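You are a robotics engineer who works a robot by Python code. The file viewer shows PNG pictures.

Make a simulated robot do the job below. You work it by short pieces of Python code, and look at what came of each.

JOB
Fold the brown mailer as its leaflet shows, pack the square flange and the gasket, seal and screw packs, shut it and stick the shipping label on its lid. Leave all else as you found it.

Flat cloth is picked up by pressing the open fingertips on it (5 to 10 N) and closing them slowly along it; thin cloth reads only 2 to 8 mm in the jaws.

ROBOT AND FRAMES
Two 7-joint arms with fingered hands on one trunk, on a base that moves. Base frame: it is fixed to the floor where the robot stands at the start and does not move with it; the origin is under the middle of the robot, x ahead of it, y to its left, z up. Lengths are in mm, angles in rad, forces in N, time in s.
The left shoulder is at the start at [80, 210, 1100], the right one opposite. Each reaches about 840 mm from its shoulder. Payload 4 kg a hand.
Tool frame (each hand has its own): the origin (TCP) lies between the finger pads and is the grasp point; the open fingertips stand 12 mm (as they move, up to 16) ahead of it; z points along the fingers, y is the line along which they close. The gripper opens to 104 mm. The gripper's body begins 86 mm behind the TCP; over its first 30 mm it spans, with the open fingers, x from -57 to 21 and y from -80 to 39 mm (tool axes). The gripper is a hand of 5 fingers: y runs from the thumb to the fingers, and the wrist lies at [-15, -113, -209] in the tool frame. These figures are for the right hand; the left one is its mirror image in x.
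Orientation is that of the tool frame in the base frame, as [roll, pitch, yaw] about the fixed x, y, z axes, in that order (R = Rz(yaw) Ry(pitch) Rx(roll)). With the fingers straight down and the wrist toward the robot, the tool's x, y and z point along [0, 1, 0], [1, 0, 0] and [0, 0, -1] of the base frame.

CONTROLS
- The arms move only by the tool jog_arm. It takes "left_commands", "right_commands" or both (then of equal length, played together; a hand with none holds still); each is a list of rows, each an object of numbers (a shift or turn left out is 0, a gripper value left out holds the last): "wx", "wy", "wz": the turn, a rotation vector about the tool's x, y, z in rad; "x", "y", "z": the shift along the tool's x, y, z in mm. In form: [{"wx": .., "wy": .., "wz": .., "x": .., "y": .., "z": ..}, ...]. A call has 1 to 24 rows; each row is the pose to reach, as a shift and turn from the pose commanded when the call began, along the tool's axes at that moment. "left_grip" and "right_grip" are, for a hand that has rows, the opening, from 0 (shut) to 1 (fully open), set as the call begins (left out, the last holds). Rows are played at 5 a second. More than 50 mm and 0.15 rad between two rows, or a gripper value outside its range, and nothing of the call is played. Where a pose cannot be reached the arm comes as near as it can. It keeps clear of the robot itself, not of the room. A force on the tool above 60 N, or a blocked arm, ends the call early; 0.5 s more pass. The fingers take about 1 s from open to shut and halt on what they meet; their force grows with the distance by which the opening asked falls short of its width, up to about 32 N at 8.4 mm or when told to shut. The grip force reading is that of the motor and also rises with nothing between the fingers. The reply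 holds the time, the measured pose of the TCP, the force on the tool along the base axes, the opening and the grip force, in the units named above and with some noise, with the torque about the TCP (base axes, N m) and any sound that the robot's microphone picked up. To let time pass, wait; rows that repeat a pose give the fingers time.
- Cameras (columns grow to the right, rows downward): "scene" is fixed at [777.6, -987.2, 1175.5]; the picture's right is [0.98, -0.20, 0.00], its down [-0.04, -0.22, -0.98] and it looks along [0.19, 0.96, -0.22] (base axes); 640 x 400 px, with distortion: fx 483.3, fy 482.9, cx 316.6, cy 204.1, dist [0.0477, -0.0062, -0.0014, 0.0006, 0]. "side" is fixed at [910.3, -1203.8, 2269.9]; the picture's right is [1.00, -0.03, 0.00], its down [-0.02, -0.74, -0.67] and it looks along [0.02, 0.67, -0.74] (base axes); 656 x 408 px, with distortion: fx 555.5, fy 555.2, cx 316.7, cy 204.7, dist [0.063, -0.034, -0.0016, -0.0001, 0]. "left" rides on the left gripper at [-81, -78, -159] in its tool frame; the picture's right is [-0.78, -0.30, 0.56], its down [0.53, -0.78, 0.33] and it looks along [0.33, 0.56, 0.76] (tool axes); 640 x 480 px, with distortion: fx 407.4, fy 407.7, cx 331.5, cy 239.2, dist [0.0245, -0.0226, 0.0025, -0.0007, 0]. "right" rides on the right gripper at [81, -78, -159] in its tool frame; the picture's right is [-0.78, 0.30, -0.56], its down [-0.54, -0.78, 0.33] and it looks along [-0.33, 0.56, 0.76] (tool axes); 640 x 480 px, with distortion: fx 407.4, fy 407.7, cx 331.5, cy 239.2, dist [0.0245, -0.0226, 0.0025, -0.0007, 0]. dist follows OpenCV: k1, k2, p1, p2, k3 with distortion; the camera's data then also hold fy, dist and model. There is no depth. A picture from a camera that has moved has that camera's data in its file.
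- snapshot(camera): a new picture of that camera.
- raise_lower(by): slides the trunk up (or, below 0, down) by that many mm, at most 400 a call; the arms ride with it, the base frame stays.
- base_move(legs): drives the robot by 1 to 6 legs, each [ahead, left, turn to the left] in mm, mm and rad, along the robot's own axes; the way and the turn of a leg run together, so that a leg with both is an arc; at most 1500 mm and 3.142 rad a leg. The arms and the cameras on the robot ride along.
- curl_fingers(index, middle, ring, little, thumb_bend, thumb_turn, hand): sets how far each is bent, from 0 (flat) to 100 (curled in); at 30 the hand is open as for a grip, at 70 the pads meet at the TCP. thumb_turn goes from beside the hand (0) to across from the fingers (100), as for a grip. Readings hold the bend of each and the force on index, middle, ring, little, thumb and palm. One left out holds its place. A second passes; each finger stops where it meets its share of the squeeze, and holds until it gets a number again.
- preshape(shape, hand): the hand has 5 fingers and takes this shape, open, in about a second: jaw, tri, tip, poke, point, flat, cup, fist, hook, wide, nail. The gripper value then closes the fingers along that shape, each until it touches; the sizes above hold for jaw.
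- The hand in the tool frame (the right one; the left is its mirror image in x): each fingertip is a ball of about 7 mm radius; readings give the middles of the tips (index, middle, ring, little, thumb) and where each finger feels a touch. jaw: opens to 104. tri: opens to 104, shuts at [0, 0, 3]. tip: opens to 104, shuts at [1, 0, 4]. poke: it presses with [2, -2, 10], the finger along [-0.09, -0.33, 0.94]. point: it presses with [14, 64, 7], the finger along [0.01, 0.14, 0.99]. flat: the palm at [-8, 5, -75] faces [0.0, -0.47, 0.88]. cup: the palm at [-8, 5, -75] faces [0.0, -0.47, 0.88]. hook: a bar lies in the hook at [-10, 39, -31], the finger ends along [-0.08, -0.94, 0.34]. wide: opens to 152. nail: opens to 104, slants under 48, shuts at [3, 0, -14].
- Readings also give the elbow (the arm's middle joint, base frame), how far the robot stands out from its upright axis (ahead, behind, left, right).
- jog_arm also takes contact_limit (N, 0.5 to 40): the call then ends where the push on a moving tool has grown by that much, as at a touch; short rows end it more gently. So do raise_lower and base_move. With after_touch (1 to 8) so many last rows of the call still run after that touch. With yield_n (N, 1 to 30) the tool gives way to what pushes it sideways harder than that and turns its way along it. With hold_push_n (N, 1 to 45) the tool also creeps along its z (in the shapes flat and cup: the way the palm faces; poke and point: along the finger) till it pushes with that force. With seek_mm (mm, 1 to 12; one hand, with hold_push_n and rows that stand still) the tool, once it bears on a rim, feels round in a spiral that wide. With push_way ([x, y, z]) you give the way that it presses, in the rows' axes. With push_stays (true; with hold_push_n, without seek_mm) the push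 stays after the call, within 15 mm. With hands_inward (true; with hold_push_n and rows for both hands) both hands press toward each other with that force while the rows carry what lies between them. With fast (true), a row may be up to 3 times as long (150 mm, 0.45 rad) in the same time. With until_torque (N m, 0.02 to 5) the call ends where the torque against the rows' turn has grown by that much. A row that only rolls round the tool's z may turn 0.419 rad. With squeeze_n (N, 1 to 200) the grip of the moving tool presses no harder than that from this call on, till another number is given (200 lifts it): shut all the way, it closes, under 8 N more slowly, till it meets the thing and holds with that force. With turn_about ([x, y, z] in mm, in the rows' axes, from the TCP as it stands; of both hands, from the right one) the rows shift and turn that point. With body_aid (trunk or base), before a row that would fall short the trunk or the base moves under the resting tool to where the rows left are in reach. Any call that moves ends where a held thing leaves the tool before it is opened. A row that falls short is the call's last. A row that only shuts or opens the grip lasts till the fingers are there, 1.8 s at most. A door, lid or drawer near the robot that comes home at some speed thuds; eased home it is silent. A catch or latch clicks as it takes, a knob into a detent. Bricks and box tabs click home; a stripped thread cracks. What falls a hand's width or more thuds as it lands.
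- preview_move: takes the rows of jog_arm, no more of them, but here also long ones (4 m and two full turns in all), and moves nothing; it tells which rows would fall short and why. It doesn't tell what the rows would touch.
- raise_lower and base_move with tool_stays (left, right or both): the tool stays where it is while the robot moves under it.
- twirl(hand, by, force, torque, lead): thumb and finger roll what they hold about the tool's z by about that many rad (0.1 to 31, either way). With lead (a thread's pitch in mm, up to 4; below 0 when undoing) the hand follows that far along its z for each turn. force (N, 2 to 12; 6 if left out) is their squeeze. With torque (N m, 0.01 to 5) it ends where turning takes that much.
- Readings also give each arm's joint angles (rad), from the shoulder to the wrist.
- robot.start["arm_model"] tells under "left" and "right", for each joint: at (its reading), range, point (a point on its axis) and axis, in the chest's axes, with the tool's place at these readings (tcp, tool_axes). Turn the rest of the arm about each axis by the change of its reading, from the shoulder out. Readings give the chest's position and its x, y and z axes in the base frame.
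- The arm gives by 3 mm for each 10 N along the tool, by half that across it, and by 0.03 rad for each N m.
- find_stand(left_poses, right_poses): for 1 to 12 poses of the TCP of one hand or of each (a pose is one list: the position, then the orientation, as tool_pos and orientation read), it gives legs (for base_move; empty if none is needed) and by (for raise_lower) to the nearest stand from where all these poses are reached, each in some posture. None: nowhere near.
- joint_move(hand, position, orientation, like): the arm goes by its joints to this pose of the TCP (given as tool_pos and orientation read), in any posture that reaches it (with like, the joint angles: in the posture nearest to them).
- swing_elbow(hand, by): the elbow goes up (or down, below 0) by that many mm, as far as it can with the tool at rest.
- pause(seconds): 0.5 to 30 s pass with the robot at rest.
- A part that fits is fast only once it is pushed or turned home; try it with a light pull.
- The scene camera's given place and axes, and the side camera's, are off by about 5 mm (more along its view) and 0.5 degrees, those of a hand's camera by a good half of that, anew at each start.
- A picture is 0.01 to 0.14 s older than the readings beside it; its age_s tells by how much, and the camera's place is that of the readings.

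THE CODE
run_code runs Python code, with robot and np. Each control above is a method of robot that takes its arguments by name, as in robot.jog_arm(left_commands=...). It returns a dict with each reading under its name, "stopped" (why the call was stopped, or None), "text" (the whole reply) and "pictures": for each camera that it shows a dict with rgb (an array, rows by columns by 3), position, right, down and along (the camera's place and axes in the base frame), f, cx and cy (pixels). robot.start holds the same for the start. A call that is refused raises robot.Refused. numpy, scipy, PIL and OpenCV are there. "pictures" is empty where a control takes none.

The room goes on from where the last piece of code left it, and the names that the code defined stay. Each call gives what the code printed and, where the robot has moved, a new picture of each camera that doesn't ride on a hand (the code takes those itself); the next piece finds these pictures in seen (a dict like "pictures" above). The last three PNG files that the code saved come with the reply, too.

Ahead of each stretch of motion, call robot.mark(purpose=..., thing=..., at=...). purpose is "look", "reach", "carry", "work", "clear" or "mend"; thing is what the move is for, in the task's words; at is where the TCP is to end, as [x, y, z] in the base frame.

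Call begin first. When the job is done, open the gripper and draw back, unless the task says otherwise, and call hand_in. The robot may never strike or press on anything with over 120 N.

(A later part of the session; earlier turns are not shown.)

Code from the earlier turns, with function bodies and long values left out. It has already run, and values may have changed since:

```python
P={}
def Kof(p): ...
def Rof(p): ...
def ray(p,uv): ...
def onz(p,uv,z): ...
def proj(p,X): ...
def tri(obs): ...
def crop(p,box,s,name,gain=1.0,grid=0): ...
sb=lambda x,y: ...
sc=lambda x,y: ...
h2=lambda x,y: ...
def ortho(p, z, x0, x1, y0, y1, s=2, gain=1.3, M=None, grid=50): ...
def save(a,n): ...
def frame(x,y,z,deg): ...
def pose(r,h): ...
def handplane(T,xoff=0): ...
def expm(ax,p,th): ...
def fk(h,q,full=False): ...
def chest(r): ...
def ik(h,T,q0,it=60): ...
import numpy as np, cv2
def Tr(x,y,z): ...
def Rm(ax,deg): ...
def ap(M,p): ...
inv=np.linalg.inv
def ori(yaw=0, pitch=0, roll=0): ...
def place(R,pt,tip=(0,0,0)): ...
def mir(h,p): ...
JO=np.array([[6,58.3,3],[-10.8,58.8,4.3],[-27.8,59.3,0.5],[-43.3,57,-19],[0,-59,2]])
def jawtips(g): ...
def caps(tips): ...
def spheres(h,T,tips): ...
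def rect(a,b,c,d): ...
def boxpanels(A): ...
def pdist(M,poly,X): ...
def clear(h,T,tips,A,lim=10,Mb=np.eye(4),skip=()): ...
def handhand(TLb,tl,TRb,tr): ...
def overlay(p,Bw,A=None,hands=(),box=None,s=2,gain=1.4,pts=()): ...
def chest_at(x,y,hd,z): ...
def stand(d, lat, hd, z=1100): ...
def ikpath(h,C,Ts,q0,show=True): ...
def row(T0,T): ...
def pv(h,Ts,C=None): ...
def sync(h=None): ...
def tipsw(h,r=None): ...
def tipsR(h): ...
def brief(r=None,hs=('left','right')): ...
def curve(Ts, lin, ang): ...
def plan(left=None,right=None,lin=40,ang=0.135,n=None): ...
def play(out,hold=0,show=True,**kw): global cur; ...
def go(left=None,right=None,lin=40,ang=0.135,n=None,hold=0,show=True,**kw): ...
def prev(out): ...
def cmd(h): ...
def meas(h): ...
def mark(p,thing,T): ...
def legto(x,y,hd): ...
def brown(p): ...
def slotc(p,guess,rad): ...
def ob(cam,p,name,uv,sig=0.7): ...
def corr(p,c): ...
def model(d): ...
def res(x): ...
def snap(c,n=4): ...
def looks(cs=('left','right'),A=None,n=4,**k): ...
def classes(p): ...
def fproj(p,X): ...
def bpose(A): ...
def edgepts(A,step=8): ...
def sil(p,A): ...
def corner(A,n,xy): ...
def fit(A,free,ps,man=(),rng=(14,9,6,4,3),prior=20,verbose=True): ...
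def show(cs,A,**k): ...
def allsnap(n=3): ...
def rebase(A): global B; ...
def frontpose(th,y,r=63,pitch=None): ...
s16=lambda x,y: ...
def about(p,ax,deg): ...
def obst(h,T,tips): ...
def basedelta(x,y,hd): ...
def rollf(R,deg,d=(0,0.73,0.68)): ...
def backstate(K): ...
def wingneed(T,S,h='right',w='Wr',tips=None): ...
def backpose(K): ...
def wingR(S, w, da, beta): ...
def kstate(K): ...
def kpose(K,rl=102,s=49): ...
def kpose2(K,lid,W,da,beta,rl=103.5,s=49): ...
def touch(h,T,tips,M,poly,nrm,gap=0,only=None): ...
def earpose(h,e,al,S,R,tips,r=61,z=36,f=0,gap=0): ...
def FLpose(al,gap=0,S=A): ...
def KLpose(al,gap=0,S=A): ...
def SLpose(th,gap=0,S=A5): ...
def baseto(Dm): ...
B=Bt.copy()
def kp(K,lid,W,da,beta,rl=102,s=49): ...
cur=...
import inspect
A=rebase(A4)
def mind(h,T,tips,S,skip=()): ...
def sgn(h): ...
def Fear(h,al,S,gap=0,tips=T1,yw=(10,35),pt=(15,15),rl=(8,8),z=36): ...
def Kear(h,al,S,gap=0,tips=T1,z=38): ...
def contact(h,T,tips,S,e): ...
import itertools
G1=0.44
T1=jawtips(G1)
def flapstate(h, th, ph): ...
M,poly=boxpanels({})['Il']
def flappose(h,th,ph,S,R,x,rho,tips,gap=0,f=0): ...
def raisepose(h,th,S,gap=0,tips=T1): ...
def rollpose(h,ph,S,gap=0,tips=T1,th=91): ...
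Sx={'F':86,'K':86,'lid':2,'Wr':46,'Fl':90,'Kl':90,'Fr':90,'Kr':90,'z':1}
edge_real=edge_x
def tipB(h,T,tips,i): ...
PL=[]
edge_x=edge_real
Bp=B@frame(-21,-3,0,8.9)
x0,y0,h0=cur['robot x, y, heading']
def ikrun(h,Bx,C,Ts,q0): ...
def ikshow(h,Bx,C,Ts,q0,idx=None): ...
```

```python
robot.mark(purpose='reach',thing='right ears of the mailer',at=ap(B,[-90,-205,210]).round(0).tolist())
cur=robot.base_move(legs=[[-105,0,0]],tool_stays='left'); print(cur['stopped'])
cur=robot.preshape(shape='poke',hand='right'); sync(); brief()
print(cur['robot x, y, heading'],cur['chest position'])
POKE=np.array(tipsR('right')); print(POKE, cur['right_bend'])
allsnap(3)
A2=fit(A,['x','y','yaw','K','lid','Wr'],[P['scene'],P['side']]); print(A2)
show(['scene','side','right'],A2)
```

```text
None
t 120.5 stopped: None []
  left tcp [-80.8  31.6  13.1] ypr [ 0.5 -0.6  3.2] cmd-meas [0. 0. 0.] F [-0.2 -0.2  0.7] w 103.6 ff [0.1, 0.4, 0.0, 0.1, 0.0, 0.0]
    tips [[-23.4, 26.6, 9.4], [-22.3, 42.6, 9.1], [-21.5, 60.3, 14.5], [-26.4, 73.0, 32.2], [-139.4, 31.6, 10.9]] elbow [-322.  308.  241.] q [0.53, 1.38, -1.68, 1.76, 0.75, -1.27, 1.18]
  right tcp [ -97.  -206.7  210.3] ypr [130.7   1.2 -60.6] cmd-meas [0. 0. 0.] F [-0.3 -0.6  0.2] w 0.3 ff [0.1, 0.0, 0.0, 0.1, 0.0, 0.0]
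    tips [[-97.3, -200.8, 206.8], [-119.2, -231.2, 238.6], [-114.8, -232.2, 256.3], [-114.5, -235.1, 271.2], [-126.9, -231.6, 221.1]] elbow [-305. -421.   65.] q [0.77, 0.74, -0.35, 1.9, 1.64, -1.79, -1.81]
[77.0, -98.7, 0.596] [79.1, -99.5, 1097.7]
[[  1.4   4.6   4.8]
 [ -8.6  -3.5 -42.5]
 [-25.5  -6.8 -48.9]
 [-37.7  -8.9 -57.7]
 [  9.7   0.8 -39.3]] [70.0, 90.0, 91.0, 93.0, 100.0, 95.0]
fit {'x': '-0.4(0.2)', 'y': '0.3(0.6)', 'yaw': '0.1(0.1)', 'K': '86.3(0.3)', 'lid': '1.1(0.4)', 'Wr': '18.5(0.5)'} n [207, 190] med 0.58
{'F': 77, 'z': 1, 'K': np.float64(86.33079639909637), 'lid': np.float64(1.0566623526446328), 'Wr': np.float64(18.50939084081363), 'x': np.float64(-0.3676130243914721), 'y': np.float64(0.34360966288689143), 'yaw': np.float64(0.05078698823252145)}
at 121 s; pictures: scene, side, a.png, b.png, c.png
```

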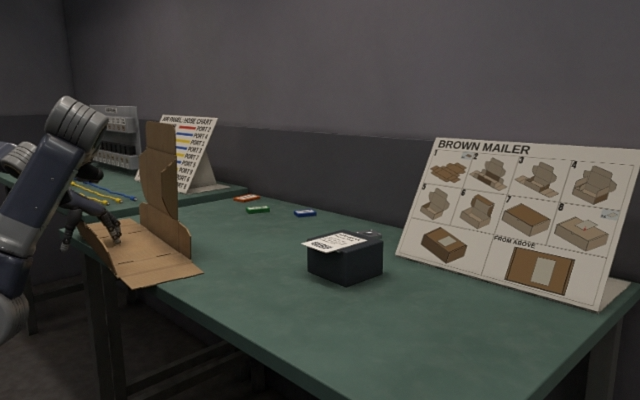

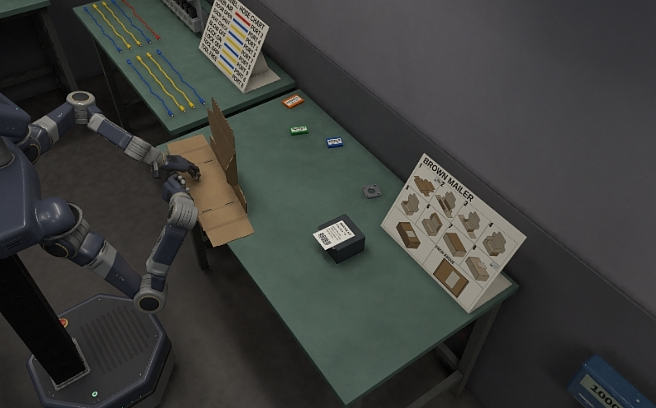

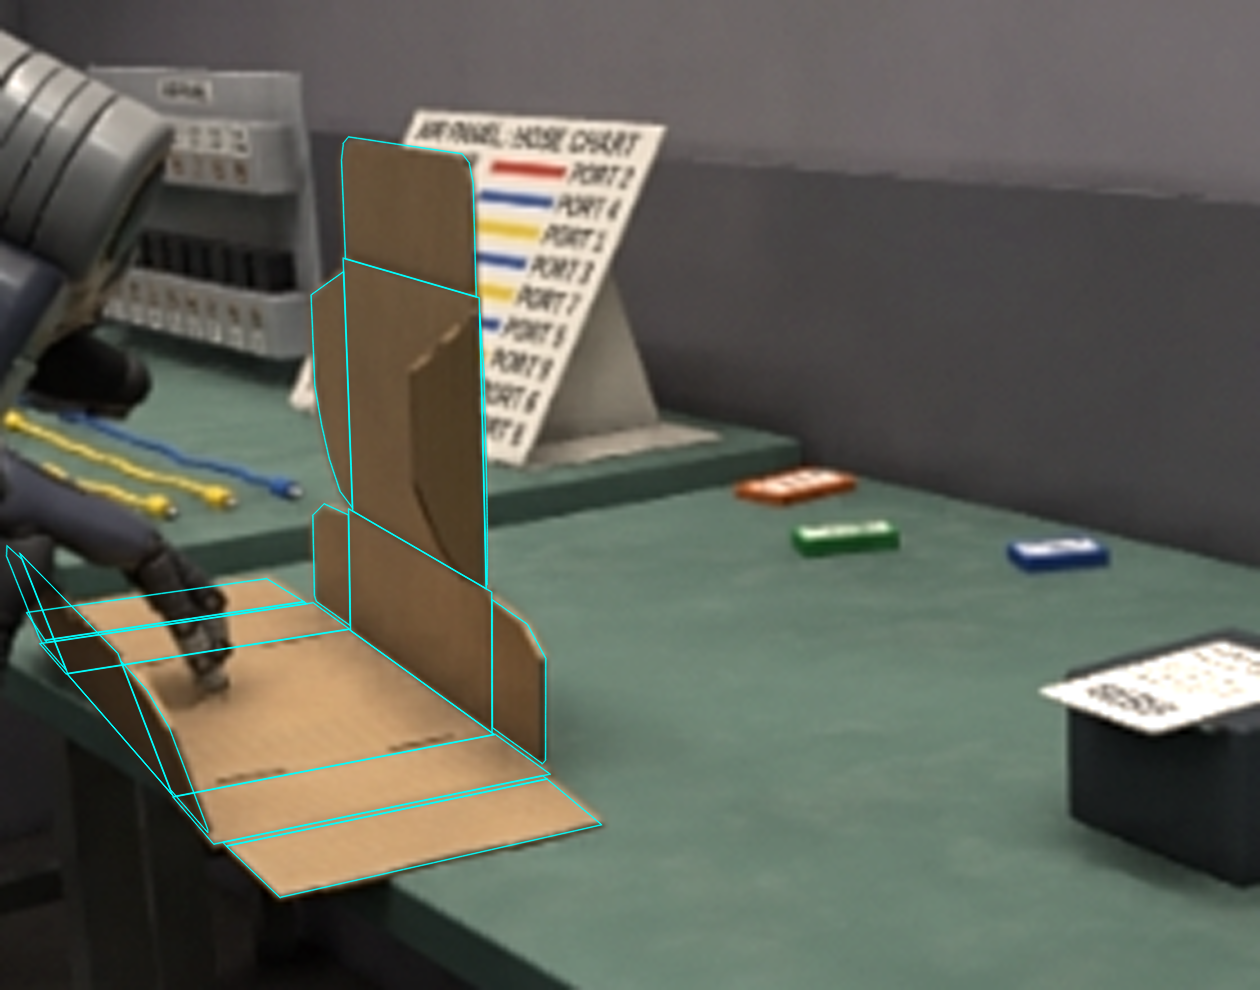

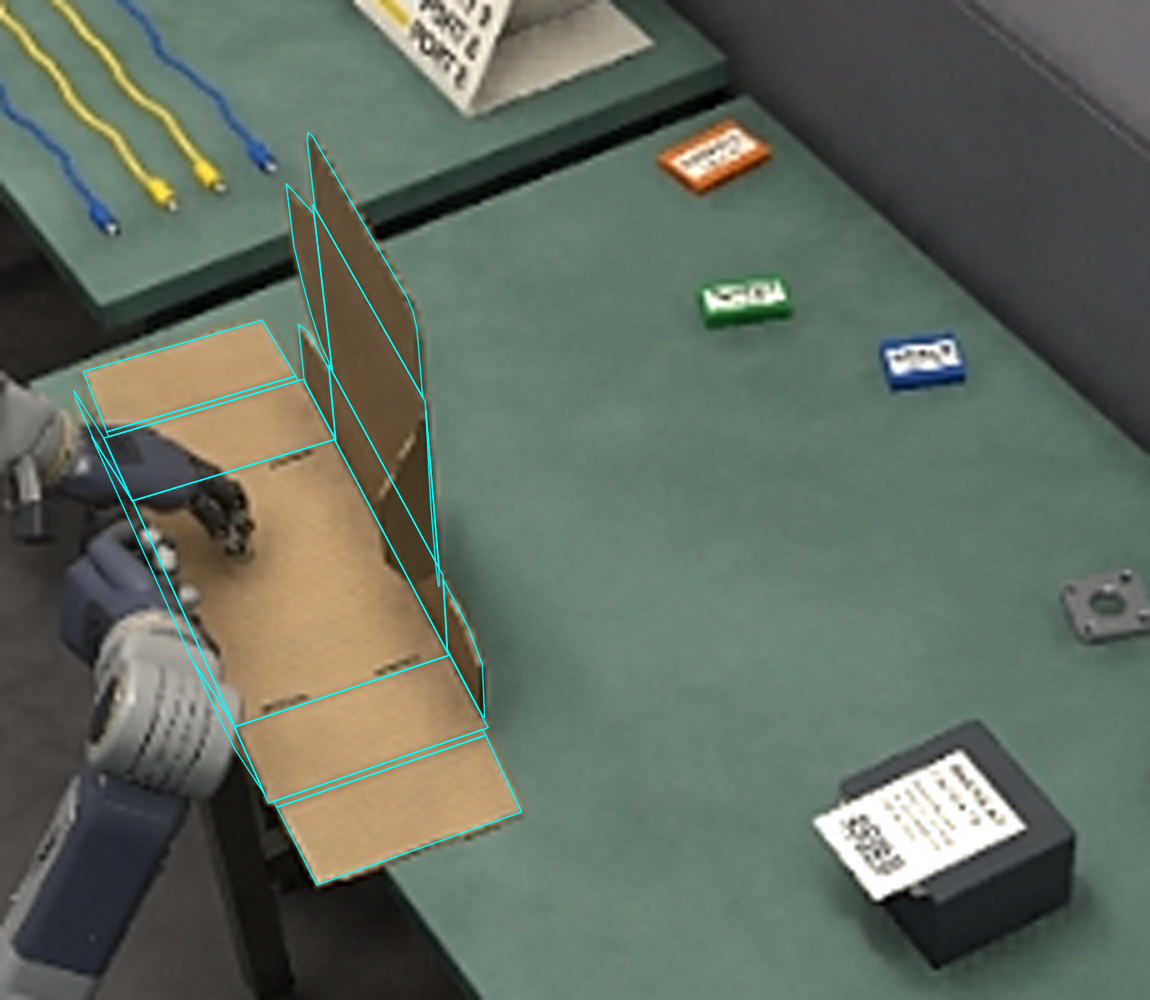

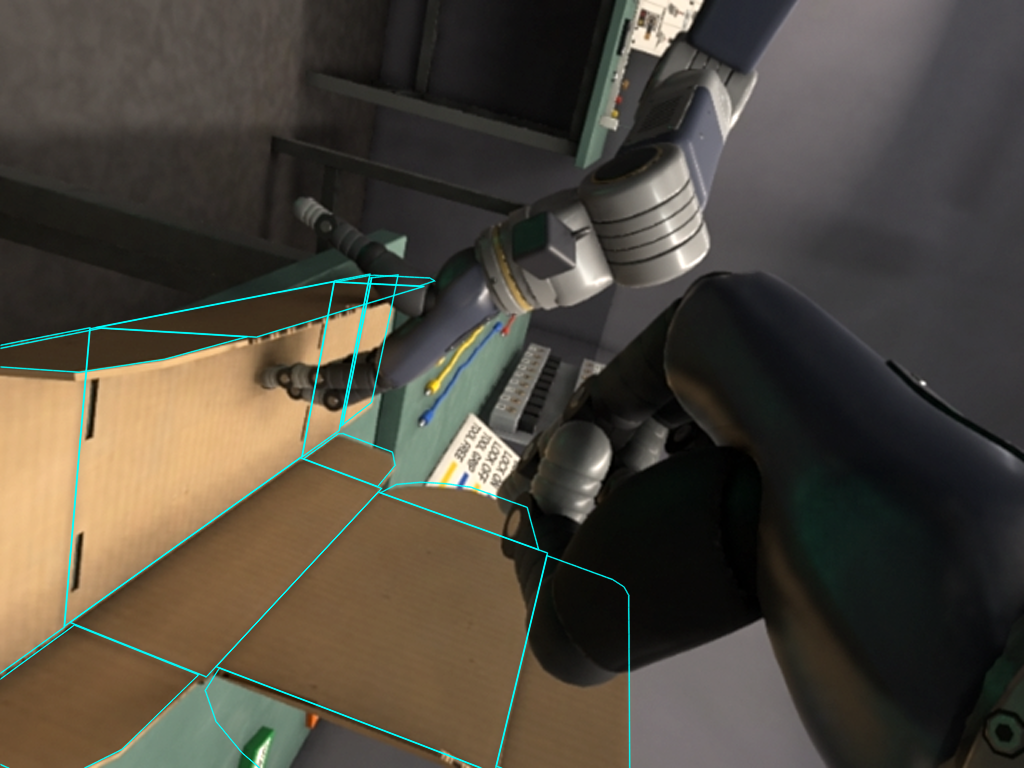

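```python
A={**A2,'Wr':49}
_spheres0=spheres
def seg(a,b,r,n,k=6): return [(np.array(a,float)+(np.array(b,float)-np.array(a,float))*t,r,n) for t in np.linspace(0,1,k)]
def spheres(h,T,tips):
    S_,R_,N_=_spheres0(h,T,tips)
    if tips is POKE:
        keep=[i for i,n in enumerate(N_) if not n.startswith(('index','middle','ring','little','thumb'))]
        L=seg((11,26,-84),(6,25,-39),10,'index1',9)+seg((6,25,-39),(3,12,-14),8.5,'index2')+seg((3,12,-14),POKE[0],7.2,'index3')
        for nm,x0_,dz,tp in (('middle',-9,0,POKE[1]),('ring',-28,-6,POKE[2]),('little',-46,-16,POKE[3])):
            pip=(0.5*(x0_+tp[0]),22,-38+dz); dip=(tp[0],0,-27+dz)
            L+=seg((x0_,28,-84+dz*0.5),pip,10,nm+'1',9)+seg(pip,dip,8.5,nm+'2')+seg(dip,tp,7.2,nm+'3',4)
        L+=seg((8,-28,-98),(10,-30,-56),15,'thumb1',9)+seg((10,-30,-56),(10,-18,-36),9.5,'thumb2')+seg((10,-18,-36),POKE[4],7.8,'thumb3')
        Pn=ap(T,np.array([mir(h,l[0]) for l in L]))
        return np.vstack([S_[keep],Pn]),np.concatenate([np.array(R_)[keep],[l[1] for l in L]]),[N_[i] for i in keep]+[l[2] for l in L]
    return S_,R_,N_
def pokeear(h,e,al,S,ypr,r=60,z=38,gap=0):
    s=sgn(h); M,poly=boxpanels({**S,e:al})[e]; sy=np.sign(poly[2,1])
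    return place(ori(s*ypr[0],ypr[1],s*ypr[2]),ap(M,[z,sy*r,-8.2-gap]),mir(h,POKE[0]))
def pokeclear(h,T,S,e):
    Sp,Rr,N=spheres(h,T,POKE); M,poly=boxpanels(S)[e]; k=np.array([n!='index3' for n in N]); d=(pdist(M,poly,Sp)-Rr)
    i=np.where(k,d,99).argmin(); return min(mind(h,T,POKE,S,skip=(e,)),(round(float(d[i])+4,1),e,N[i]))
for e,S0,als in (('Fr',{**A,'F':82},(0,40,80,116)),('Kr',{**A,'F':83,'Fr':90},(0,40,80,116))):
    o=[]
    for yw,pt,rl in itertools.product((40,55,70,85),(35,50,62),(-15,0,15)):
        m=[pokeclear('right',pokeear('right',e,al,S0,(yw,pt,rl)),{**S0,e:al},e) for al in als]; o.append((min(m),yw,pt,rl,[x[0] for x in m]))
    for x in sorted(o,key=lambda x:-x[0][0])[:8]: print(e,x)
```

```text
Fr ((8.6, 'Fr', 'index2'), 55, 62, 0, [9.3, 14.1, 13.5, 8.6])
Fr ((8.3, 'Fr', 'index2'), 40, 62, 15, [8.3, 13.9, 14.4, 10.0])
Fr ((8.0, 'Fr', 'index2'), 85, 62, -15, [8.0, 14.2, 15.0, 10.8])
Fr ((7.5, 'Fr', 'index2'), 70, 62, -15, [10.7, 14.8, 13.2, 7.5])
Fr ((7.4, 'Fr', 'index2'), 85, 50, -15, [7.4, 11.6, 11.6, 8.0])
Fr ((7.0, 'Fr', 'index2'), 55, 50, 0, [7.0, 10.5, 10.3, 7.1])
Fr ((6.5, 'Fr', 'index2'), 70, 62, 0, [6.5, 13.2, 15.0, 11.6])
Fr ((5.3, 'Fr', 'index2'), 40, 50, 15, [5.3, 10.3, 11.7, 9.3])
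Kr ((-2.1, 'Kr', 'index2'), 55, 50, 15, [-2.1, 6.0, 11.6, 6.5])
Kr ((-3.6, 'Kr', 'index2'), 70, 50, -15, [-3.6, -2.5, 7.0, 0.1])
Kr ((-3.8, 'Wr', 'palm'), 40, 35, 15, [-0.4, 4.2, 7.7, -3.8])
Kr ((-4.3, 'Wr', 'palm'), 70, 50, 15, [1.1, 8.2, 12.4, -4.3])
Kr ((-4.9, 'Kr', 'index2'), 70, 50, 0, [-4.9, 3.6, 10.1, 1.3])
Kr ((-5.1, 'Kr', 'index2'), 40, 50, 15, [-5.1, 3.5, 10.1, 2.1])
Kr ((-5.1, 'Kr', 'index2'), 70, 35, -15, [-5.1, -4.7, 2.4, -3.4])
Kr ((-5.3, 'Kr', 'index2'), 55, 50, 0, [-5.3, 0.4, 8.2, 1.8])
at 121 s; pictures: none, as the robot has not moved
```

```python
S0={**A,'F':83,'Fr':90}
for al in (0,60,117):
    o=[]
    for yw,pt,rl in itertools.product((30,45,60,75,90),(30,42,54,64),(0,12,24)):
        o.append((pokeclear('right',pokeear('right','Kr',al,S0,(yw,pt,rl),z=36),{**S0,'Kr':al},'Kr'),yw,pt,rl))
    for x in sorted(o,key=lambda x:-x[0][0])[:10]: print(al,x)
```

```text
0 ((7.7, 'Kr', 'index2'), 90, 42, 24)
0 ((7.6, 'Kr', 'index2'), 90, 30, 24)
0 ((6.8, 'Kr', 'index2'), 75, 30, 24)
0 ((5.8, 'Kr', 'index2'), 75, 42, 24)
0 ((5.6, 'Kr', 'index2'), 60, 30, 24)
0 ((4.1, 'Kr', 'index2'), 45, 30, 24)
0 ((4.0, 'Kr', 'index2'), 90, 54, 12)
0 ((3.8, 'Kr', 'index2'), 90, 30, 12)
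0 ((3.8, 'Kr', 'index2'), 90, 42, 12)
0 ((3.7, 'Kr', 'index2'), 60, 42, 24)
60 ((12.7, 'Kr', 'index2'), 90, 54, 12)
60 ((11.4, 'Kr', 'index2'), 75, 54, 12)
60 ((11.0, 'Kr', 'index2'), 75, 42, 24)
60 ((10.8, 'Kr', 'index2'), 90, 42, 24)
60 ((10.8, 'Kr', 'index2'), 90, 54, 0)
60 ((10.7, 'Kr', 'index2'), 60, 42, 24)
60 ((9.8, 'Kr', 'index2'), 45, 42, 24)
60 ((9.6, 'Kr', 'index2'), 60, 54, 12)
60 ((9.4, 'Kr', 'index2'), 90, 42, 12)
60 ((8.7, 'Kr', 'index2'), 45, 30, 24)
117 ((8.9, 'Wr', 'ring1'), 60, 54, 12)
117 ((4.6, 'Fr', 'thumb3'), 60, 54, 0)
117 ((3.8, 'table', 'wrist'), 45, 54, 24)
117 ((3.8, 'table', 'wrist'), 60, 54, 24)
117 ((3.6, 'Wr', 'little1'), 75, 54, 0)
117 ((2.9, 'Fr', 'thumb2'), 45, 54, 12)
117 ((1.9, 'Fr', 'thumb2'), 45, 42, 12)
117 ((0.4, 'Wr', 'palm'), 75, 54, 12)
117 ((0.3, 'Fr', 'thumb2'), 30, 54, 24)
117 ((-0.7, 'Fr', 'thumb2'), 30, 42, 24)
at 121 s; pictures: none, as the robot has not moved
```

```python
def FE(h,al,S,gap=0,r=None): 
    I=lambda v: np.interp(al,[0,116],v)
    return pokeear(h,'F'+h[0],al,S,(I((55,60)),55,I((0,8))),r=I((63,58)) if r is None else r,z=40,gap=gap)
def KE(h,al,S,gap=0,r=None):
    I=lambda v: np.interp(al,[0,60,117],v)
    return pokeear(h,'K'+h[0],al,S,(I((80,72,60)),I((40,50,54)),I((20,14,12))),r=I((64,61,59)) if r is None else r,z=36,gap=gap)
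def Cnow(): 
    x0,y0,h0=cur['robot x, y, heading']; return frame(cur['chest position'][0],cur['chest position'][1],cur['chest position'][2],np.rad2deg(h0))
SF={**A,'F':82}; SK={**A,'F':83,'Fr':90}
T0=cmd('right'); Tn=FE('right',0,A,gap=12)
mid=place(ori(75,35,-25),(-125,-215,125))
way=plan(right=[mid,Tn]); print({k:len(v) for k,v in way.items()})
PR=list(way['right'])+[FE('right',a,SF) for a in range(0,117,29)]+[KE('right',a,SK) for a in (0,30,60,90,117)]
ikshow('right',B,Cnow(),PR,cur['right_joint angles'])
print([obst('right',T,POKE) for T in PR[-5:]])
print([mind('right',T,POKE,A)[0] for T in way['right']])
print(prev(way))
```

```text
{'right': 12}
   0 [0.79, 0.7, -0.35, 1.94, 1.62, -1.76, -1.7] err 0 0.00 elbowB [-316. -421.   54.] wrist/chest [ 344. -357.   20.]
   1 [0.81, 0.64, -0.34, 1.99, 1.6, -1.73, -1.59] err 0 0.00 elbowB [-329. -415.   45.] wrist/chest [ 330. -357.   11.]
   2 [0.82, 0.57, -0.33, 2.04, 1.56, -1.71, -1.49] err 0 0.00 elbowB [-344. -407.   34.] wrist/chest [ 317. -354.    0.]
   3 [0.84, 0.5, -0.33, 2.08, 1.52, -1.68, -1.41] err 0 0.00 elbowB [-361. -397.   25.] wrist/chest [ 305. -351.  -12.]
   4 [0.85, 0.43, -0.33, 2.12, 1.47, -1.65, -1.33] err 0 0.00 elbowB [-378. -385.   16.] wrist/chest [ 295. -347.  -26.]
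   5 [0.86, 0.35, -0.33, 2.15, 1.41, -1.62, -1.26] err 0 0.00 elbowB [-396. -371.    8.] wrist/chest [ 285. -342.  -40.]
   6 [0.86, 0.26, -0.34, 2.18, 1.34, -1.59, -1.2] err 0 0.00 elbowB [-415. -356.    2.] wrist/chest [ 277. -336.  -55.]
   7 [0.86, 0.18, -0.34, 2.2, 1.27, -1.55, -1.15] err 0 0.00 elbowB [-434. -341.   -2.] wrist/chest [ 270. -329.  -69.]
   8 [0.87, 0.09, -0.33, 2.17, 1.28, -1.51, -1.16] err 0 0.00 elbowB [-455. -323.   -4.] wrist/chest [ 268. -331.  -95.]
   9 [0.88, -0.01, -0.31, 2.08, 1.35, -1.46, -1.25] err 0 0.00 elbowB [-478. -304.   -3.] wrist/chest [ 271. -335. -137.]
   10 [0.89, -0.09, -0.31, 1.97, 1.44, -1.4, -1.35] err 0 0.00 elbowB [-496. -288.   -1.] wrist/chest [ 277. -334. -186.]
   11 [0.89, -0.13, -0.32, 1.82, 1.53, -1.35, -1.45] err 0 0.00 elbowB [-506. -280.    2.] wrist/chest [ 283. -329. -237.]
   12 [0.87, -0.08, -0.35, 1.79, 1.54, -1.31, -1.42] err 0 0.00 elbowB [-494. -291.   -1.] wrist/chest [ 298. -332. -233.]
   13 [0.84, 0.07, -0.4, 1.68, 1.58, -1.27, -1.38] err 0 0.00 elbowB [-460. -321.   -4.] wrist/chest [ 339. -340. -229.]
   14 [0.77, 0.19, -0.45, 1.58, 1.62, -1.2, -1.36] err 0 0.00 elbowB [-431. -342.   -2.] wrist/chest [ 376. -334. -226.]
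   15 [0.7, 0.26, -0.48, 1.51, 1.66, -1.15, -1.35] err 0 0.00 elbowB [-411. -351.    2.] wrist/chest [ 403. -315. -225.]
   16 [0.64, 0.28, -0.51, 1.48, 1.67, -1.11, -1.34] err 0 0.00 elbowB [-403. -352.    4.] wrist/chest [ 416. -293. -226.]
   17 [0.36, 1.25, -0.57, 0.03, 1.87, -1.71, -1.65] err 22 0.06 elbowB [-185. -375.  188.] wrist/chest [ 615. -406. -176.]
   18 [0.46, 1.06, -0.53, 0.35, 1.9, -1.65, -1.57] err 0 0.00 elbowB [-218. -395.  136.] wrist/chest [ 588. -407. -202.]
   19 [0.57, 0.79, -0.51, 0.79, 1.9, -1.48, -1.46] err 0 0.00 elbowB [-275. -399.   74.] wrist/chest [ 538. -382. -218.]
   20 [0.59, 0.62, -0.52, 1.05, 1.85, -1.29, -1.4] err 0 0.00 elbowB [-315. -386.   42.] wrist/chest [ 502. -344. -225.]
   21 [0.55, 0.52, -0.52, 1.16, 1.82, -1.12, -1.4] err 0 0.00 elbowB [-337. -371.   28.] wrist/chest [ 484. -307. -232.]
[[('label', 'wrist', 39.0), ('stand', 'wrist', 65.0)], [('label', 'wrist', 93.0), ('stand', 'wrist', 122.0)], [('label', 'wrist', 147.0), ('stand', 'wrist', 174.0)], [('label', 'wrist', 195.0), ('stand', 'wrist', 220.0)], [('label', 'wrist', 227.0), ('stand', 'wrist', 249.0)]]
[132.7, 129.3, 123.4, 115.2, 105.2, 93.7, 81.4, 68.8, 55.0, 34.0, 13.2, 12.0]
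preview (12 rows): ['every row is in reach']
None
at 121 s; pictures: scene, side
```

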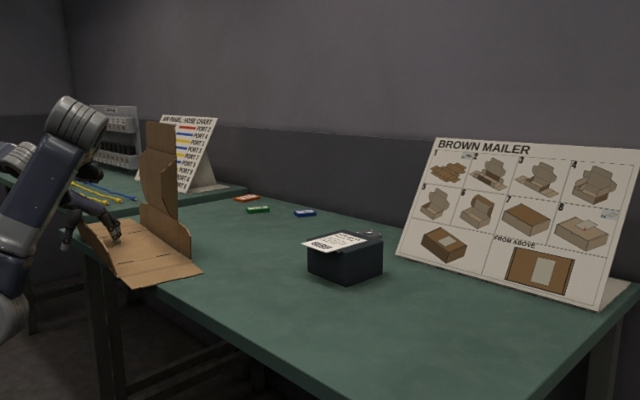

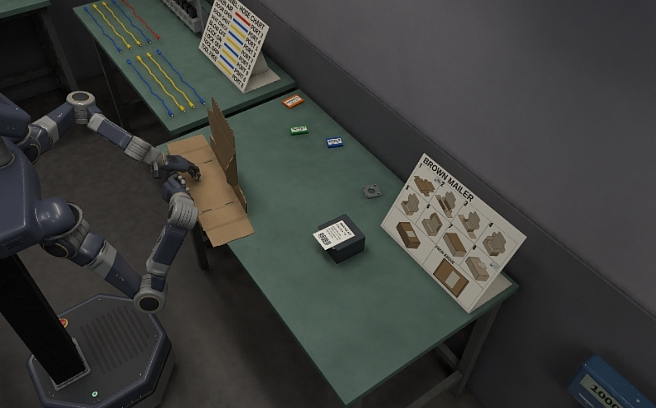

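```python
def wreach(h,T,Bx=None,C=None):
    C=Cnow() if C is None else C; Bx=B if Bx is None else Bx
    return float(np.linalg.norm(ap(inv(C)@Bx@T,mir(h,np.array([-15,-113,-209.])))-np.array([77,-sgn(h)*209,0])))
for al in (0,30,60):
    o=[]
    for yw,pt,rl in itertools.product((15,30,45,60,75),(10,20,30,42),(12,24,36)):
        T=pokeear('right','Kr',al,S0,(yw,pt,rl),z=38,r=64)
        if wreach('right',T)<570: o.append((pokeclear('right',T,{**S0,'Kr':al},'Kr'),yw,pt,rl,round(wreach('right',T))))
    for x in sorted(o,key=lambda x:-x[0][0])[:7]: print(al,x)
```

```text
0 ((11.6, 'Kr', 'index2'), 45, 10, 36, 563)
0 ((10.3, 'Kr', 'index2'), 30, 10, 36, 512)
0 ((9.5, 'Kr', 'index2'), 45, 20, 36, 556)
0 ((8.8, 'Kr', 'index2'), 45, 10, 24, 527)
0 ((8.4, 'Kr', 'index2'), 15, 10, 36, 463)
0 ((8.2, 'Kr', 'index2'), 30, 10, 24, 482)
0 ((7.7, 'Kr', 'index2'), 30, 20, 36, 502)
30 ((12.4, 'Kr', 'index2'), 30, 10, 36, 479)
30 ((12.3, 'Kr', 'index2'), 45, 10, 36, 530)
30 ((11.8, 'Kr', 'index2'), 15, 10, 36, 431)
30 ((11.5, 'Kr', 'index2'), 45, 20, 36, 524)
30 ((10.9, 'Kr', 'index2'), 30, 20, 36, 470)
30 ((10.7, 'Kr', 'index2'), 45, 30, 36, 524)
30 ((9.8, 'Kr', 'index2'), 45, 42, 36, 532)
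60 ((13.3, 'Kr', 'index2'), 60, 42, 36, 561)
60 ((13.0, 'Kr', 'index2'), 45, 42, 36, 504)
60 ((12.7, 'Kr', 'index2'), 15, 10, 36, 403)
60 ((12.0, 'Kr', 'index2'), 45, 30, 36, 495)
60 ((11.9, 'Kr', 'index2'), 15, 20, 36, 392)
60 ((11.9, 'Kr', 'index2'), 30, 10, 36, 451)
60 ((11.9, 'Kr', 'index2'), 30, 20, 36, 442)
at 121 s; pictures: none, as the robot has not moved
```

```python
def KE(h,al,S,gap=0,r=None):
    I=lambda v: np.interp(al,[0,30,60,117],v)
    return pokeear(h,'K'+h[0],al,S,(I((40,44,50,60)),I((24,32,42,54)),I((34,32,26,12))),r=I((64,63,61,59)) if r is None else r,z=I((38,38,37,36)),gap=gap)
print([pokeclear('right',KE('right',a,SK),{**SK,'Kr':a},'Kr') for a in range(0,118,13)])
mark('reach','front right ear of the mailer',Tn)
go(left=[Tr(0,0,-6.5)@cmd('left')],right=[mid,Tn])
if cur['stopped'] is None and cur['left_force'][2]>8:
    sw=[FE('right',a,{**A,'F':np.interp(a,[0,30],[80,83])}) for a in (8,24,40,56,72,88,102,112,116)]
    rel=[FE('right',a,{**A,'F':83}) for a in (110,98,86,76)]
    mark('work','front right ear of the mailer',rel[-1])
    play({'right':sw+[sw[-1]]+rel})
allsnap(3)
A2={**A,'F':83,'Fr':90}
show(['scene','side','right'],A2)
```

```text
[(7.5, 'Kr', 'index2'), (8.2, 'Kr', 'index2'), (9.0, 'Kr', 'index2'), (9.5, 'Kr', 'index2'), (10.1, 'Kr', 'index2'), (10.9, 'Kr', 'index2'), (11.7, 'Kr', 'index2'), (12.5, 'Kr', 'index2'), (13.4, 'Kr', 'index2'), (8.8, 'Wr', 'ring1')]
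t 123.8 stopped: None []
  left tcp [-80.1  32.4  12.6] ypr [0.6 0.8 3.3] cmd-meas [-0.7 -0.9 -6. ] F [-1.8  0.3 11.8] w 103.4 ff [0.1, 12.0, 0.0, 0.0, 0.0, 0.1]
    tips [[-22.6, 27.6, 10.3], [-21.9, 44.3, 9.2], [-20.9, 61.2, 15.6], [-25.1, 74.5, 34.3], [-138.6, 32.4, 9.0]] elbow [-323.  309.  241.] q [0.53, 1.37, -1.7, 1.77, 0.71, -1.26, 1.2]
  right tcp [-113.3 -191.6   35.1] ypr [54.7 54.8  0.1] cmd-meas [ 2.5 -0.6 -2.7] F [-0.9 -0.4  0. ] w 0.3 ff [0.1, 0.0, 0.0, 0.0, 0.0, 0.0]
    tips [[-114.1, -187.5, 34.4], [-129.2, -230.3, 58.4], [-121.5, -246.6, 61.3], [-114.0, -258.7, 64.3], [-138.7, -217.3, 56.1]] elbow [-507. -280.    4.] q [0.85, -0.14, -0.29, 1.83, 1.53, -1.35, -1.44]
  note: ["left joints allow a turn about the tool's z of: [3.491, -2.269]", "right joints allow a turn about the tool's z of: [0.698, -4.887]"]
t 127.1 stopped: None []
  left tcp [-80.4  32.6  12.6] ypr [0.6 0.8 3.3] cmd-meas [-0.4 -1.  -6. ] F [-2.9  1.2 11.8] w 103.3 ff [0.1, 11.8, 0.1, 0.1, 0.0, 0.0]
    tips [[-22.9, 27.7, 10.3], [-21.6, 44.7, 9.9], [-21.1, 61.4, 15.6], [-25.4, 74.4, 33.6], [-138.8, 32.5, 9.0]] elbow [-323.  309.  241.] q [0.53, 1.37, -1.7, 1.77, 0.71, -1.26, 1.2]
  right tcp [ -31.9 -151.5   45.3] ypr [58.1 55.   5.4] cmd-meas [ 1.3 -0.3 -0.9] F [-0.1  0.3  0. ] w 0.3 ff [0.0, 0.1, 0.1, 0.0, 0.0, 0.1]
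    tips [[-32.6, -148.5, 44.1], [-41.5, -192.7, 67.9], [-31.5, -207.9, 69.8], [-22.2, -219.0, 72.1], [-52.6, -181.1, 66.4]] elbow [-421. -349.    1.] q [0.71, 0.23, -0.44, 1.53, 1.64, -1.17, -1.35]
  note: ["right joints allow a turn about the tool's z of: [3.491, -2.443]"]
at 127 s; pictures: scene, side, a.png, b.png, c.png
```

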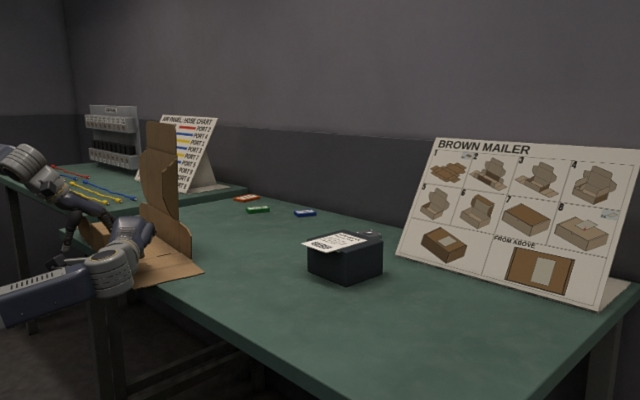

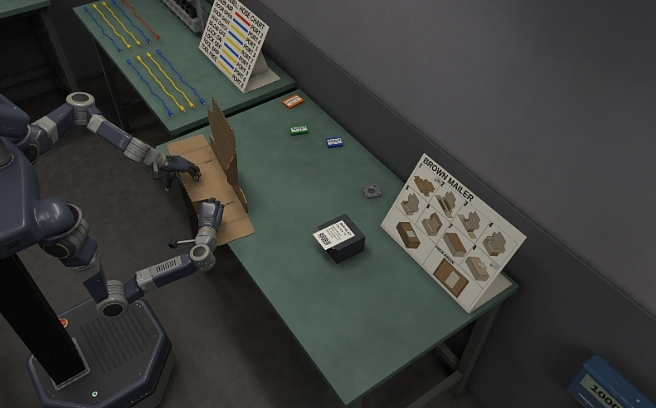

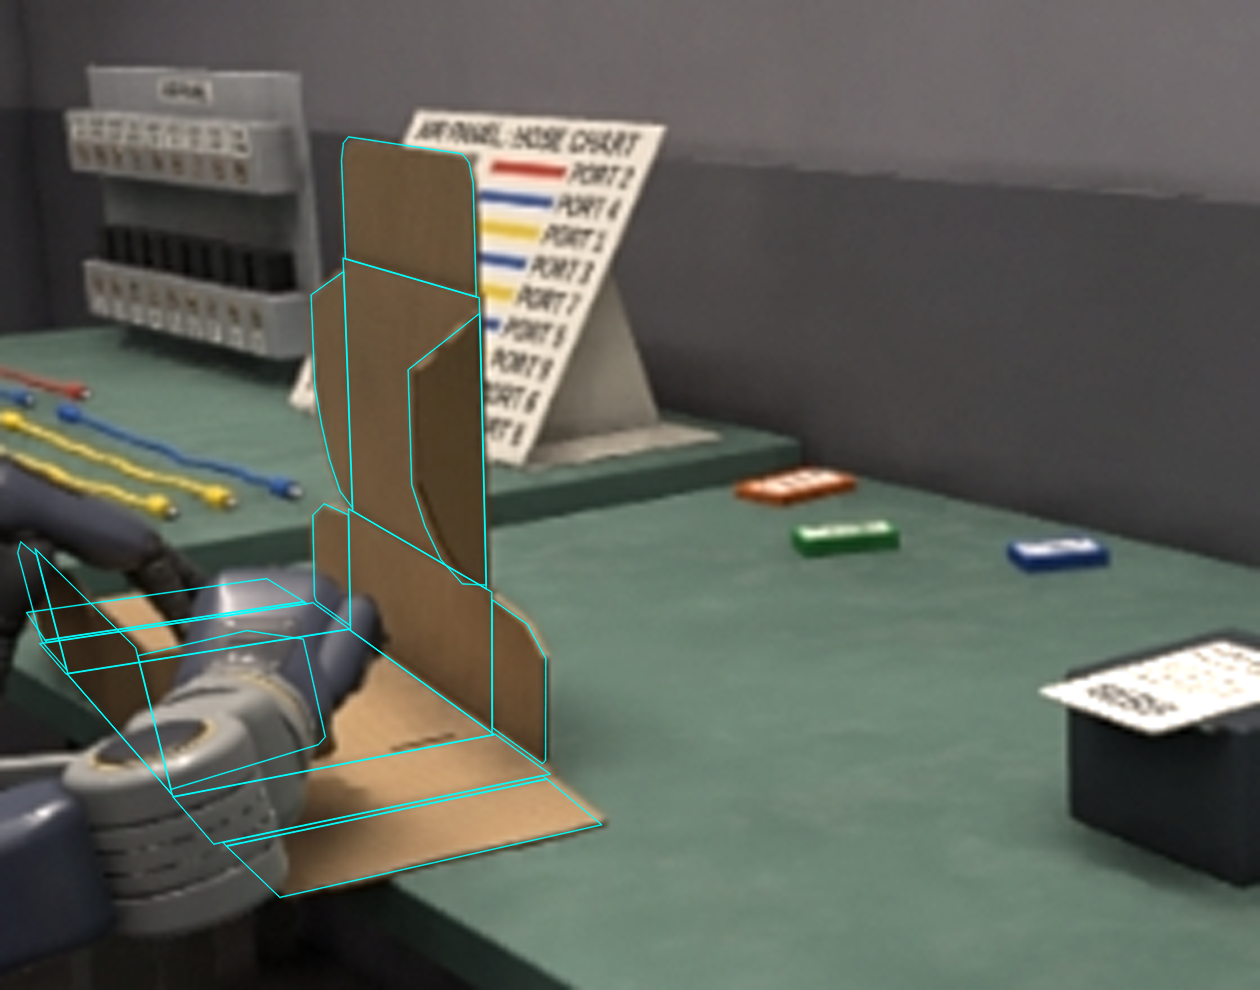

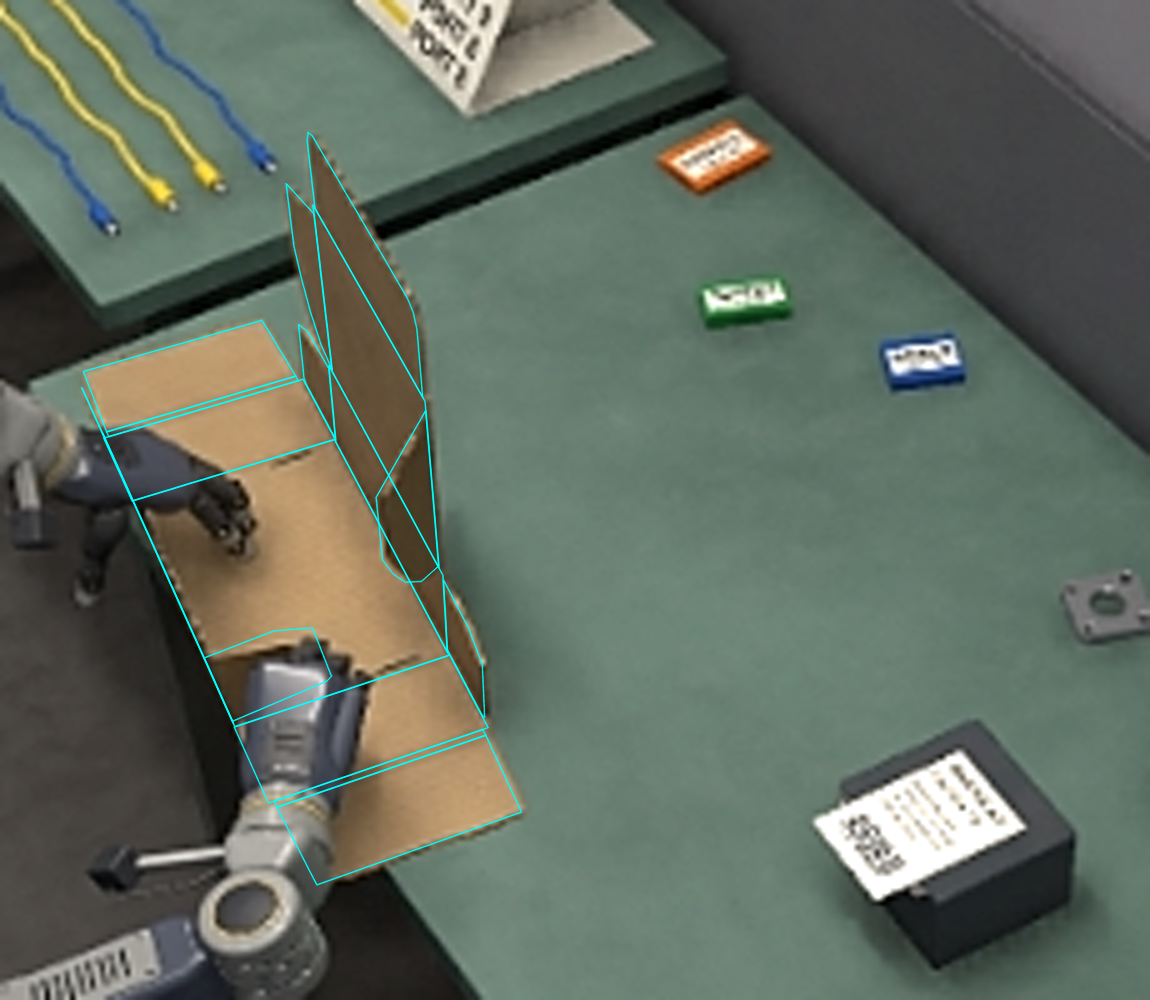

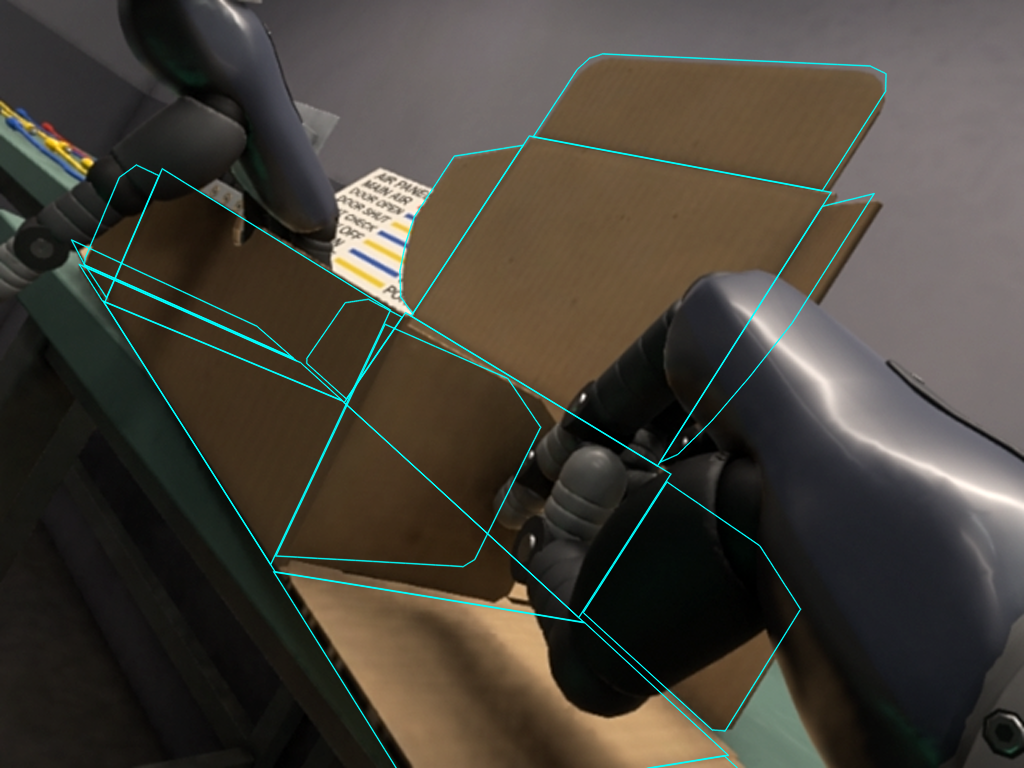

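```python
A2=fit({**A,'F':85,'Fr':82},['x','y','yaw','K'],[P['scene'],P['side']])
for fr in (76,80,84):
  for F in (84,87):
    S={**A2,'F':F,'Fr':fr}
    pts=[corner(S,'Fr',xy) for xy in ((73,0),(3,0),(71,50),(59,75),(6,75))]
    print(fr,F,[ (np.array(proj(P['right'],ap(B,p) if abs(p[2])<300 else p))*1.6).round(0).tolist() for p in pts])
crop(P['right'],(150,170,400,400),4,'a.png',gain=2.0,grid=20)
overlay(P['side'],B,{**A2,'F':86,'Fr':80},box=(170,170,260,260),s=10).save('b.png') if hasattr(overlay(P['side'],B,A2,box=(170,170,260,260),s=10),'save') else save(overlay(P['side'],B,{**A2,'F':86,'Fr':80},box=(170,170,260,260),s=10),'b.png')
```

```text
fit {'x': '0.1(0.2)', 'y': '0.3(0.6)', 'yaw': '0.5(0.1)', 'K': '86.1(0.1)'} n [148, 223] med 0.57
76 84 [[[393.0, 328.0]], [[280.0, 557.0]], [[532.0, 397.0]], [[574.0, 454.0]], [[502.0, 593.0]]]
76 87 [[[404.0, 333.0]], [[281.0, 557.0]], [[536.0, 407.0]], [[573.0, 466.0]], [[497.0, 603.0]]]
80 84 [[[393.0, 328.0]], [[280.0, 557.0]], [[527.0, 393.0]], [[565.0, 448.0]], [[495.0, 584.0]]]
80 87 [[[404.0, 333.0]], [[281.0, 557.0]], [[530.0, 403.0]], [[565.0, 459.0]], [[490.0, 594.0]]]
84 84 [[[393.0, 328.0]], [[280.0, 557.0]], [[521.0, 389.0]], [[556.0, 441.0]], [[487.0, 576.0]]]
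84 87 [[[404.0, 333.0]], [[281.0, 557.0]], [[525.0, 399.0]], [[556.0, 453.0]], [[483.0, 585.0]]]
at 127 s; pictures: a.png, b.png
```

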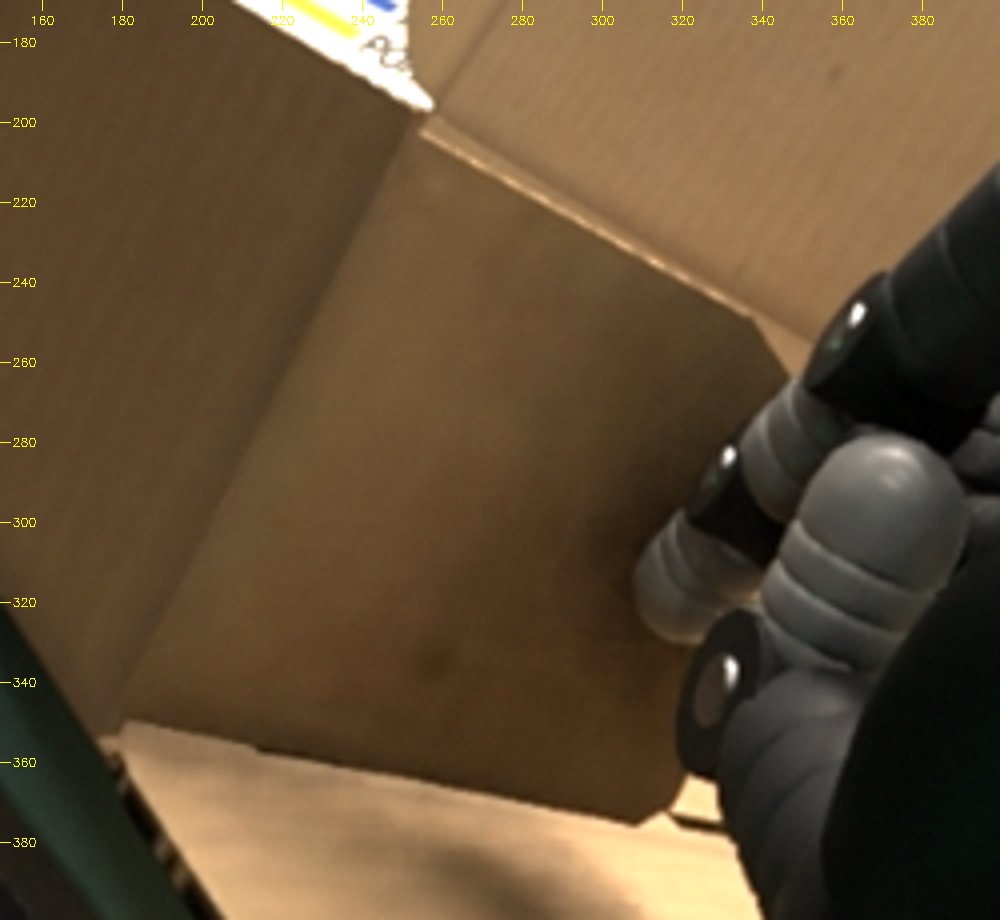

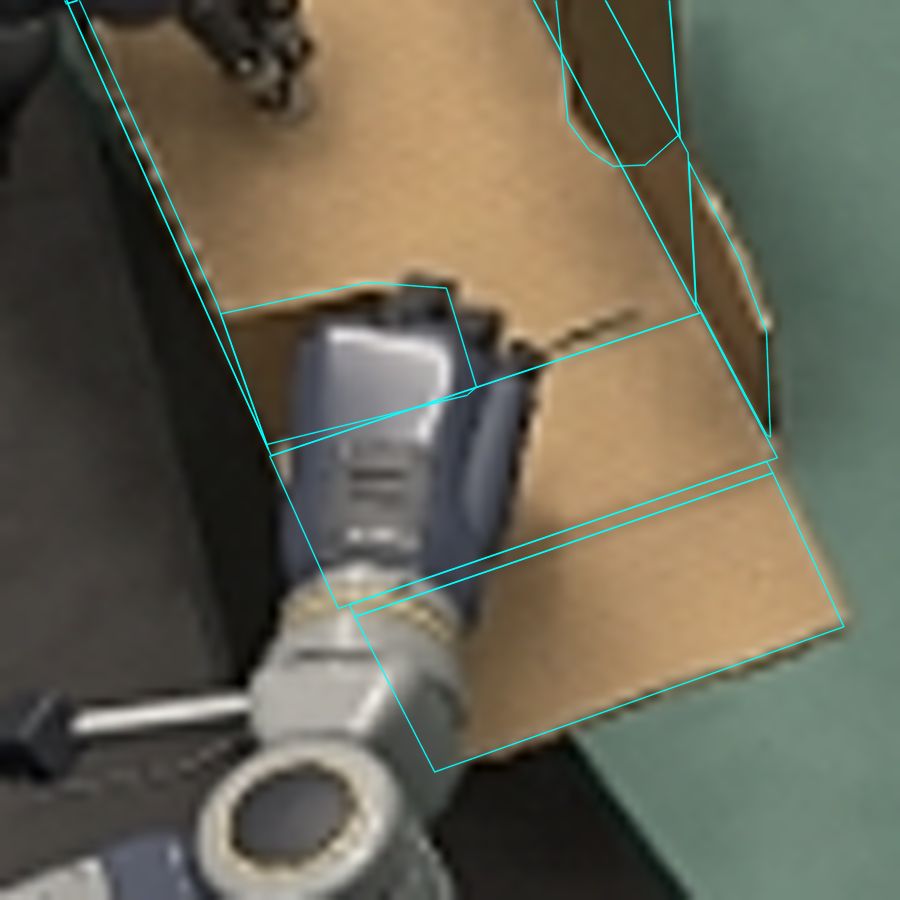

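```python
A=rebase({**A2,'F':85,'Fr':79}); sync('right')
print(np.array(tipsR('right')).round(1), POKE.round(1))
POKE[:]=np.array(tipsR('right'))
def FE(h,al,S,gap=0,r=None): 
    I=lambda v: np.interp(al,[0,122],v)
    return pokeear(h,'F'+h[0],al,S,(I((55,62)),55,I((0,8))),r=I((63,59)) if r is None else r,z=40,gap=gap)
for a in (100,123):
    T=FE('right',a,A); print(ap(T,POKE[0]),pokeclear('right',T,{**A,'Fr':a},'Fr'),handhand(meas('left'),JO,T,POKE))
print(cmd('left')[:3,3],meas('left')[:3,3])
sw=[FE('right',a,A) for a in (92,108,119,123,123,116,104,92,80)]
mark('work','front right ear of the mailer',sw[-1])
play({'right':sw})
allsnap(3)
A2=fit(A,['x','y','yaw','K'],[P['scene'],P['side']])
show(['side','right'],{**A2,'Fr':90})
```

```text
[[  1.9   0.3   2.7]
 [ -9.3  -4.5 -46.8]
 [-25.   -7.3 -55.7]
 [-38.2  -8.  -62. ]
 [  5.9  -3.4 -41.2]] [[  1.4   4.6   4.8]
 [ -8.6  -3.5 -42.5]
 [-25.5  -6.8 -48.9]
 [-37.7  -8.9 -57.7]
 [  9.7   0.8 -39.3]]
[ -23.  -120.7   44.1] (8.9, 'Fr', 'index2') (126.9, 'index1', 'index3')
[-29.2 -97.7  43.5] (8.1, 'Fr', 'index2') (103.5, 'index1', 'index3')
[-80.7  31.9   6.6] [-80.3  32.9  12.6]
t 129.3 stopped: None []
  left tcp [-80.   33.   12.6] ypr [0.2 0.8 3.3] cmd-meas [-0.7 -1.1 -6. ] F [-2.6  1.3 12.2] w 103.3 ff [0.0, 12.1, 0.0, 0.1, 0.0, 0.0]
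    tips [[-22.5, 27.7, 10.3], [-21.1, 44.6, 9.9], [-20.5, 61.3, 15.6], [-24.6, 74.4, 33.6], [-138.4, 33.4, 9.0]] elbow [-321.  311.  241.] q [0.53, 1.37, -1.7, 1.77, 0.71, -1.26, 1.2]
  right tcp [ -22.9 -143.    47. ] ypr [59.6 55.   5.1] cmd-meas [-1.6 -1.5 -1.9] F [-0.2 -0.4 -0.1] w 0.3 ff [0.2, 0.1, 0.1, 0.0, 0.0, 0.1]
    tips [[-23.4, -139.8, 45.2], [-31.5, -184.4, 69.6], [-21.3, -199.4, 71.6], [-11.7, -210.2, 73.9], [-43.0, -173.0, 68.1]] elbow [-404. -349.    5.] q [0.67, 0.29, -0.44, 1.48, 1.66, -1.17, -1.36]
  note: ["right joints allow a turn about the tool's z of: [3.491, -2.269]"]
fit {'x': '0.1(0.2)', 'y': '0.1(0.6)', 'yaw': '0.0(0.1)', 'K': '86.2(0.1)'} n [147, 216] med 0.59
at 129 s; pictures: scene, side, a.png, b.png
```

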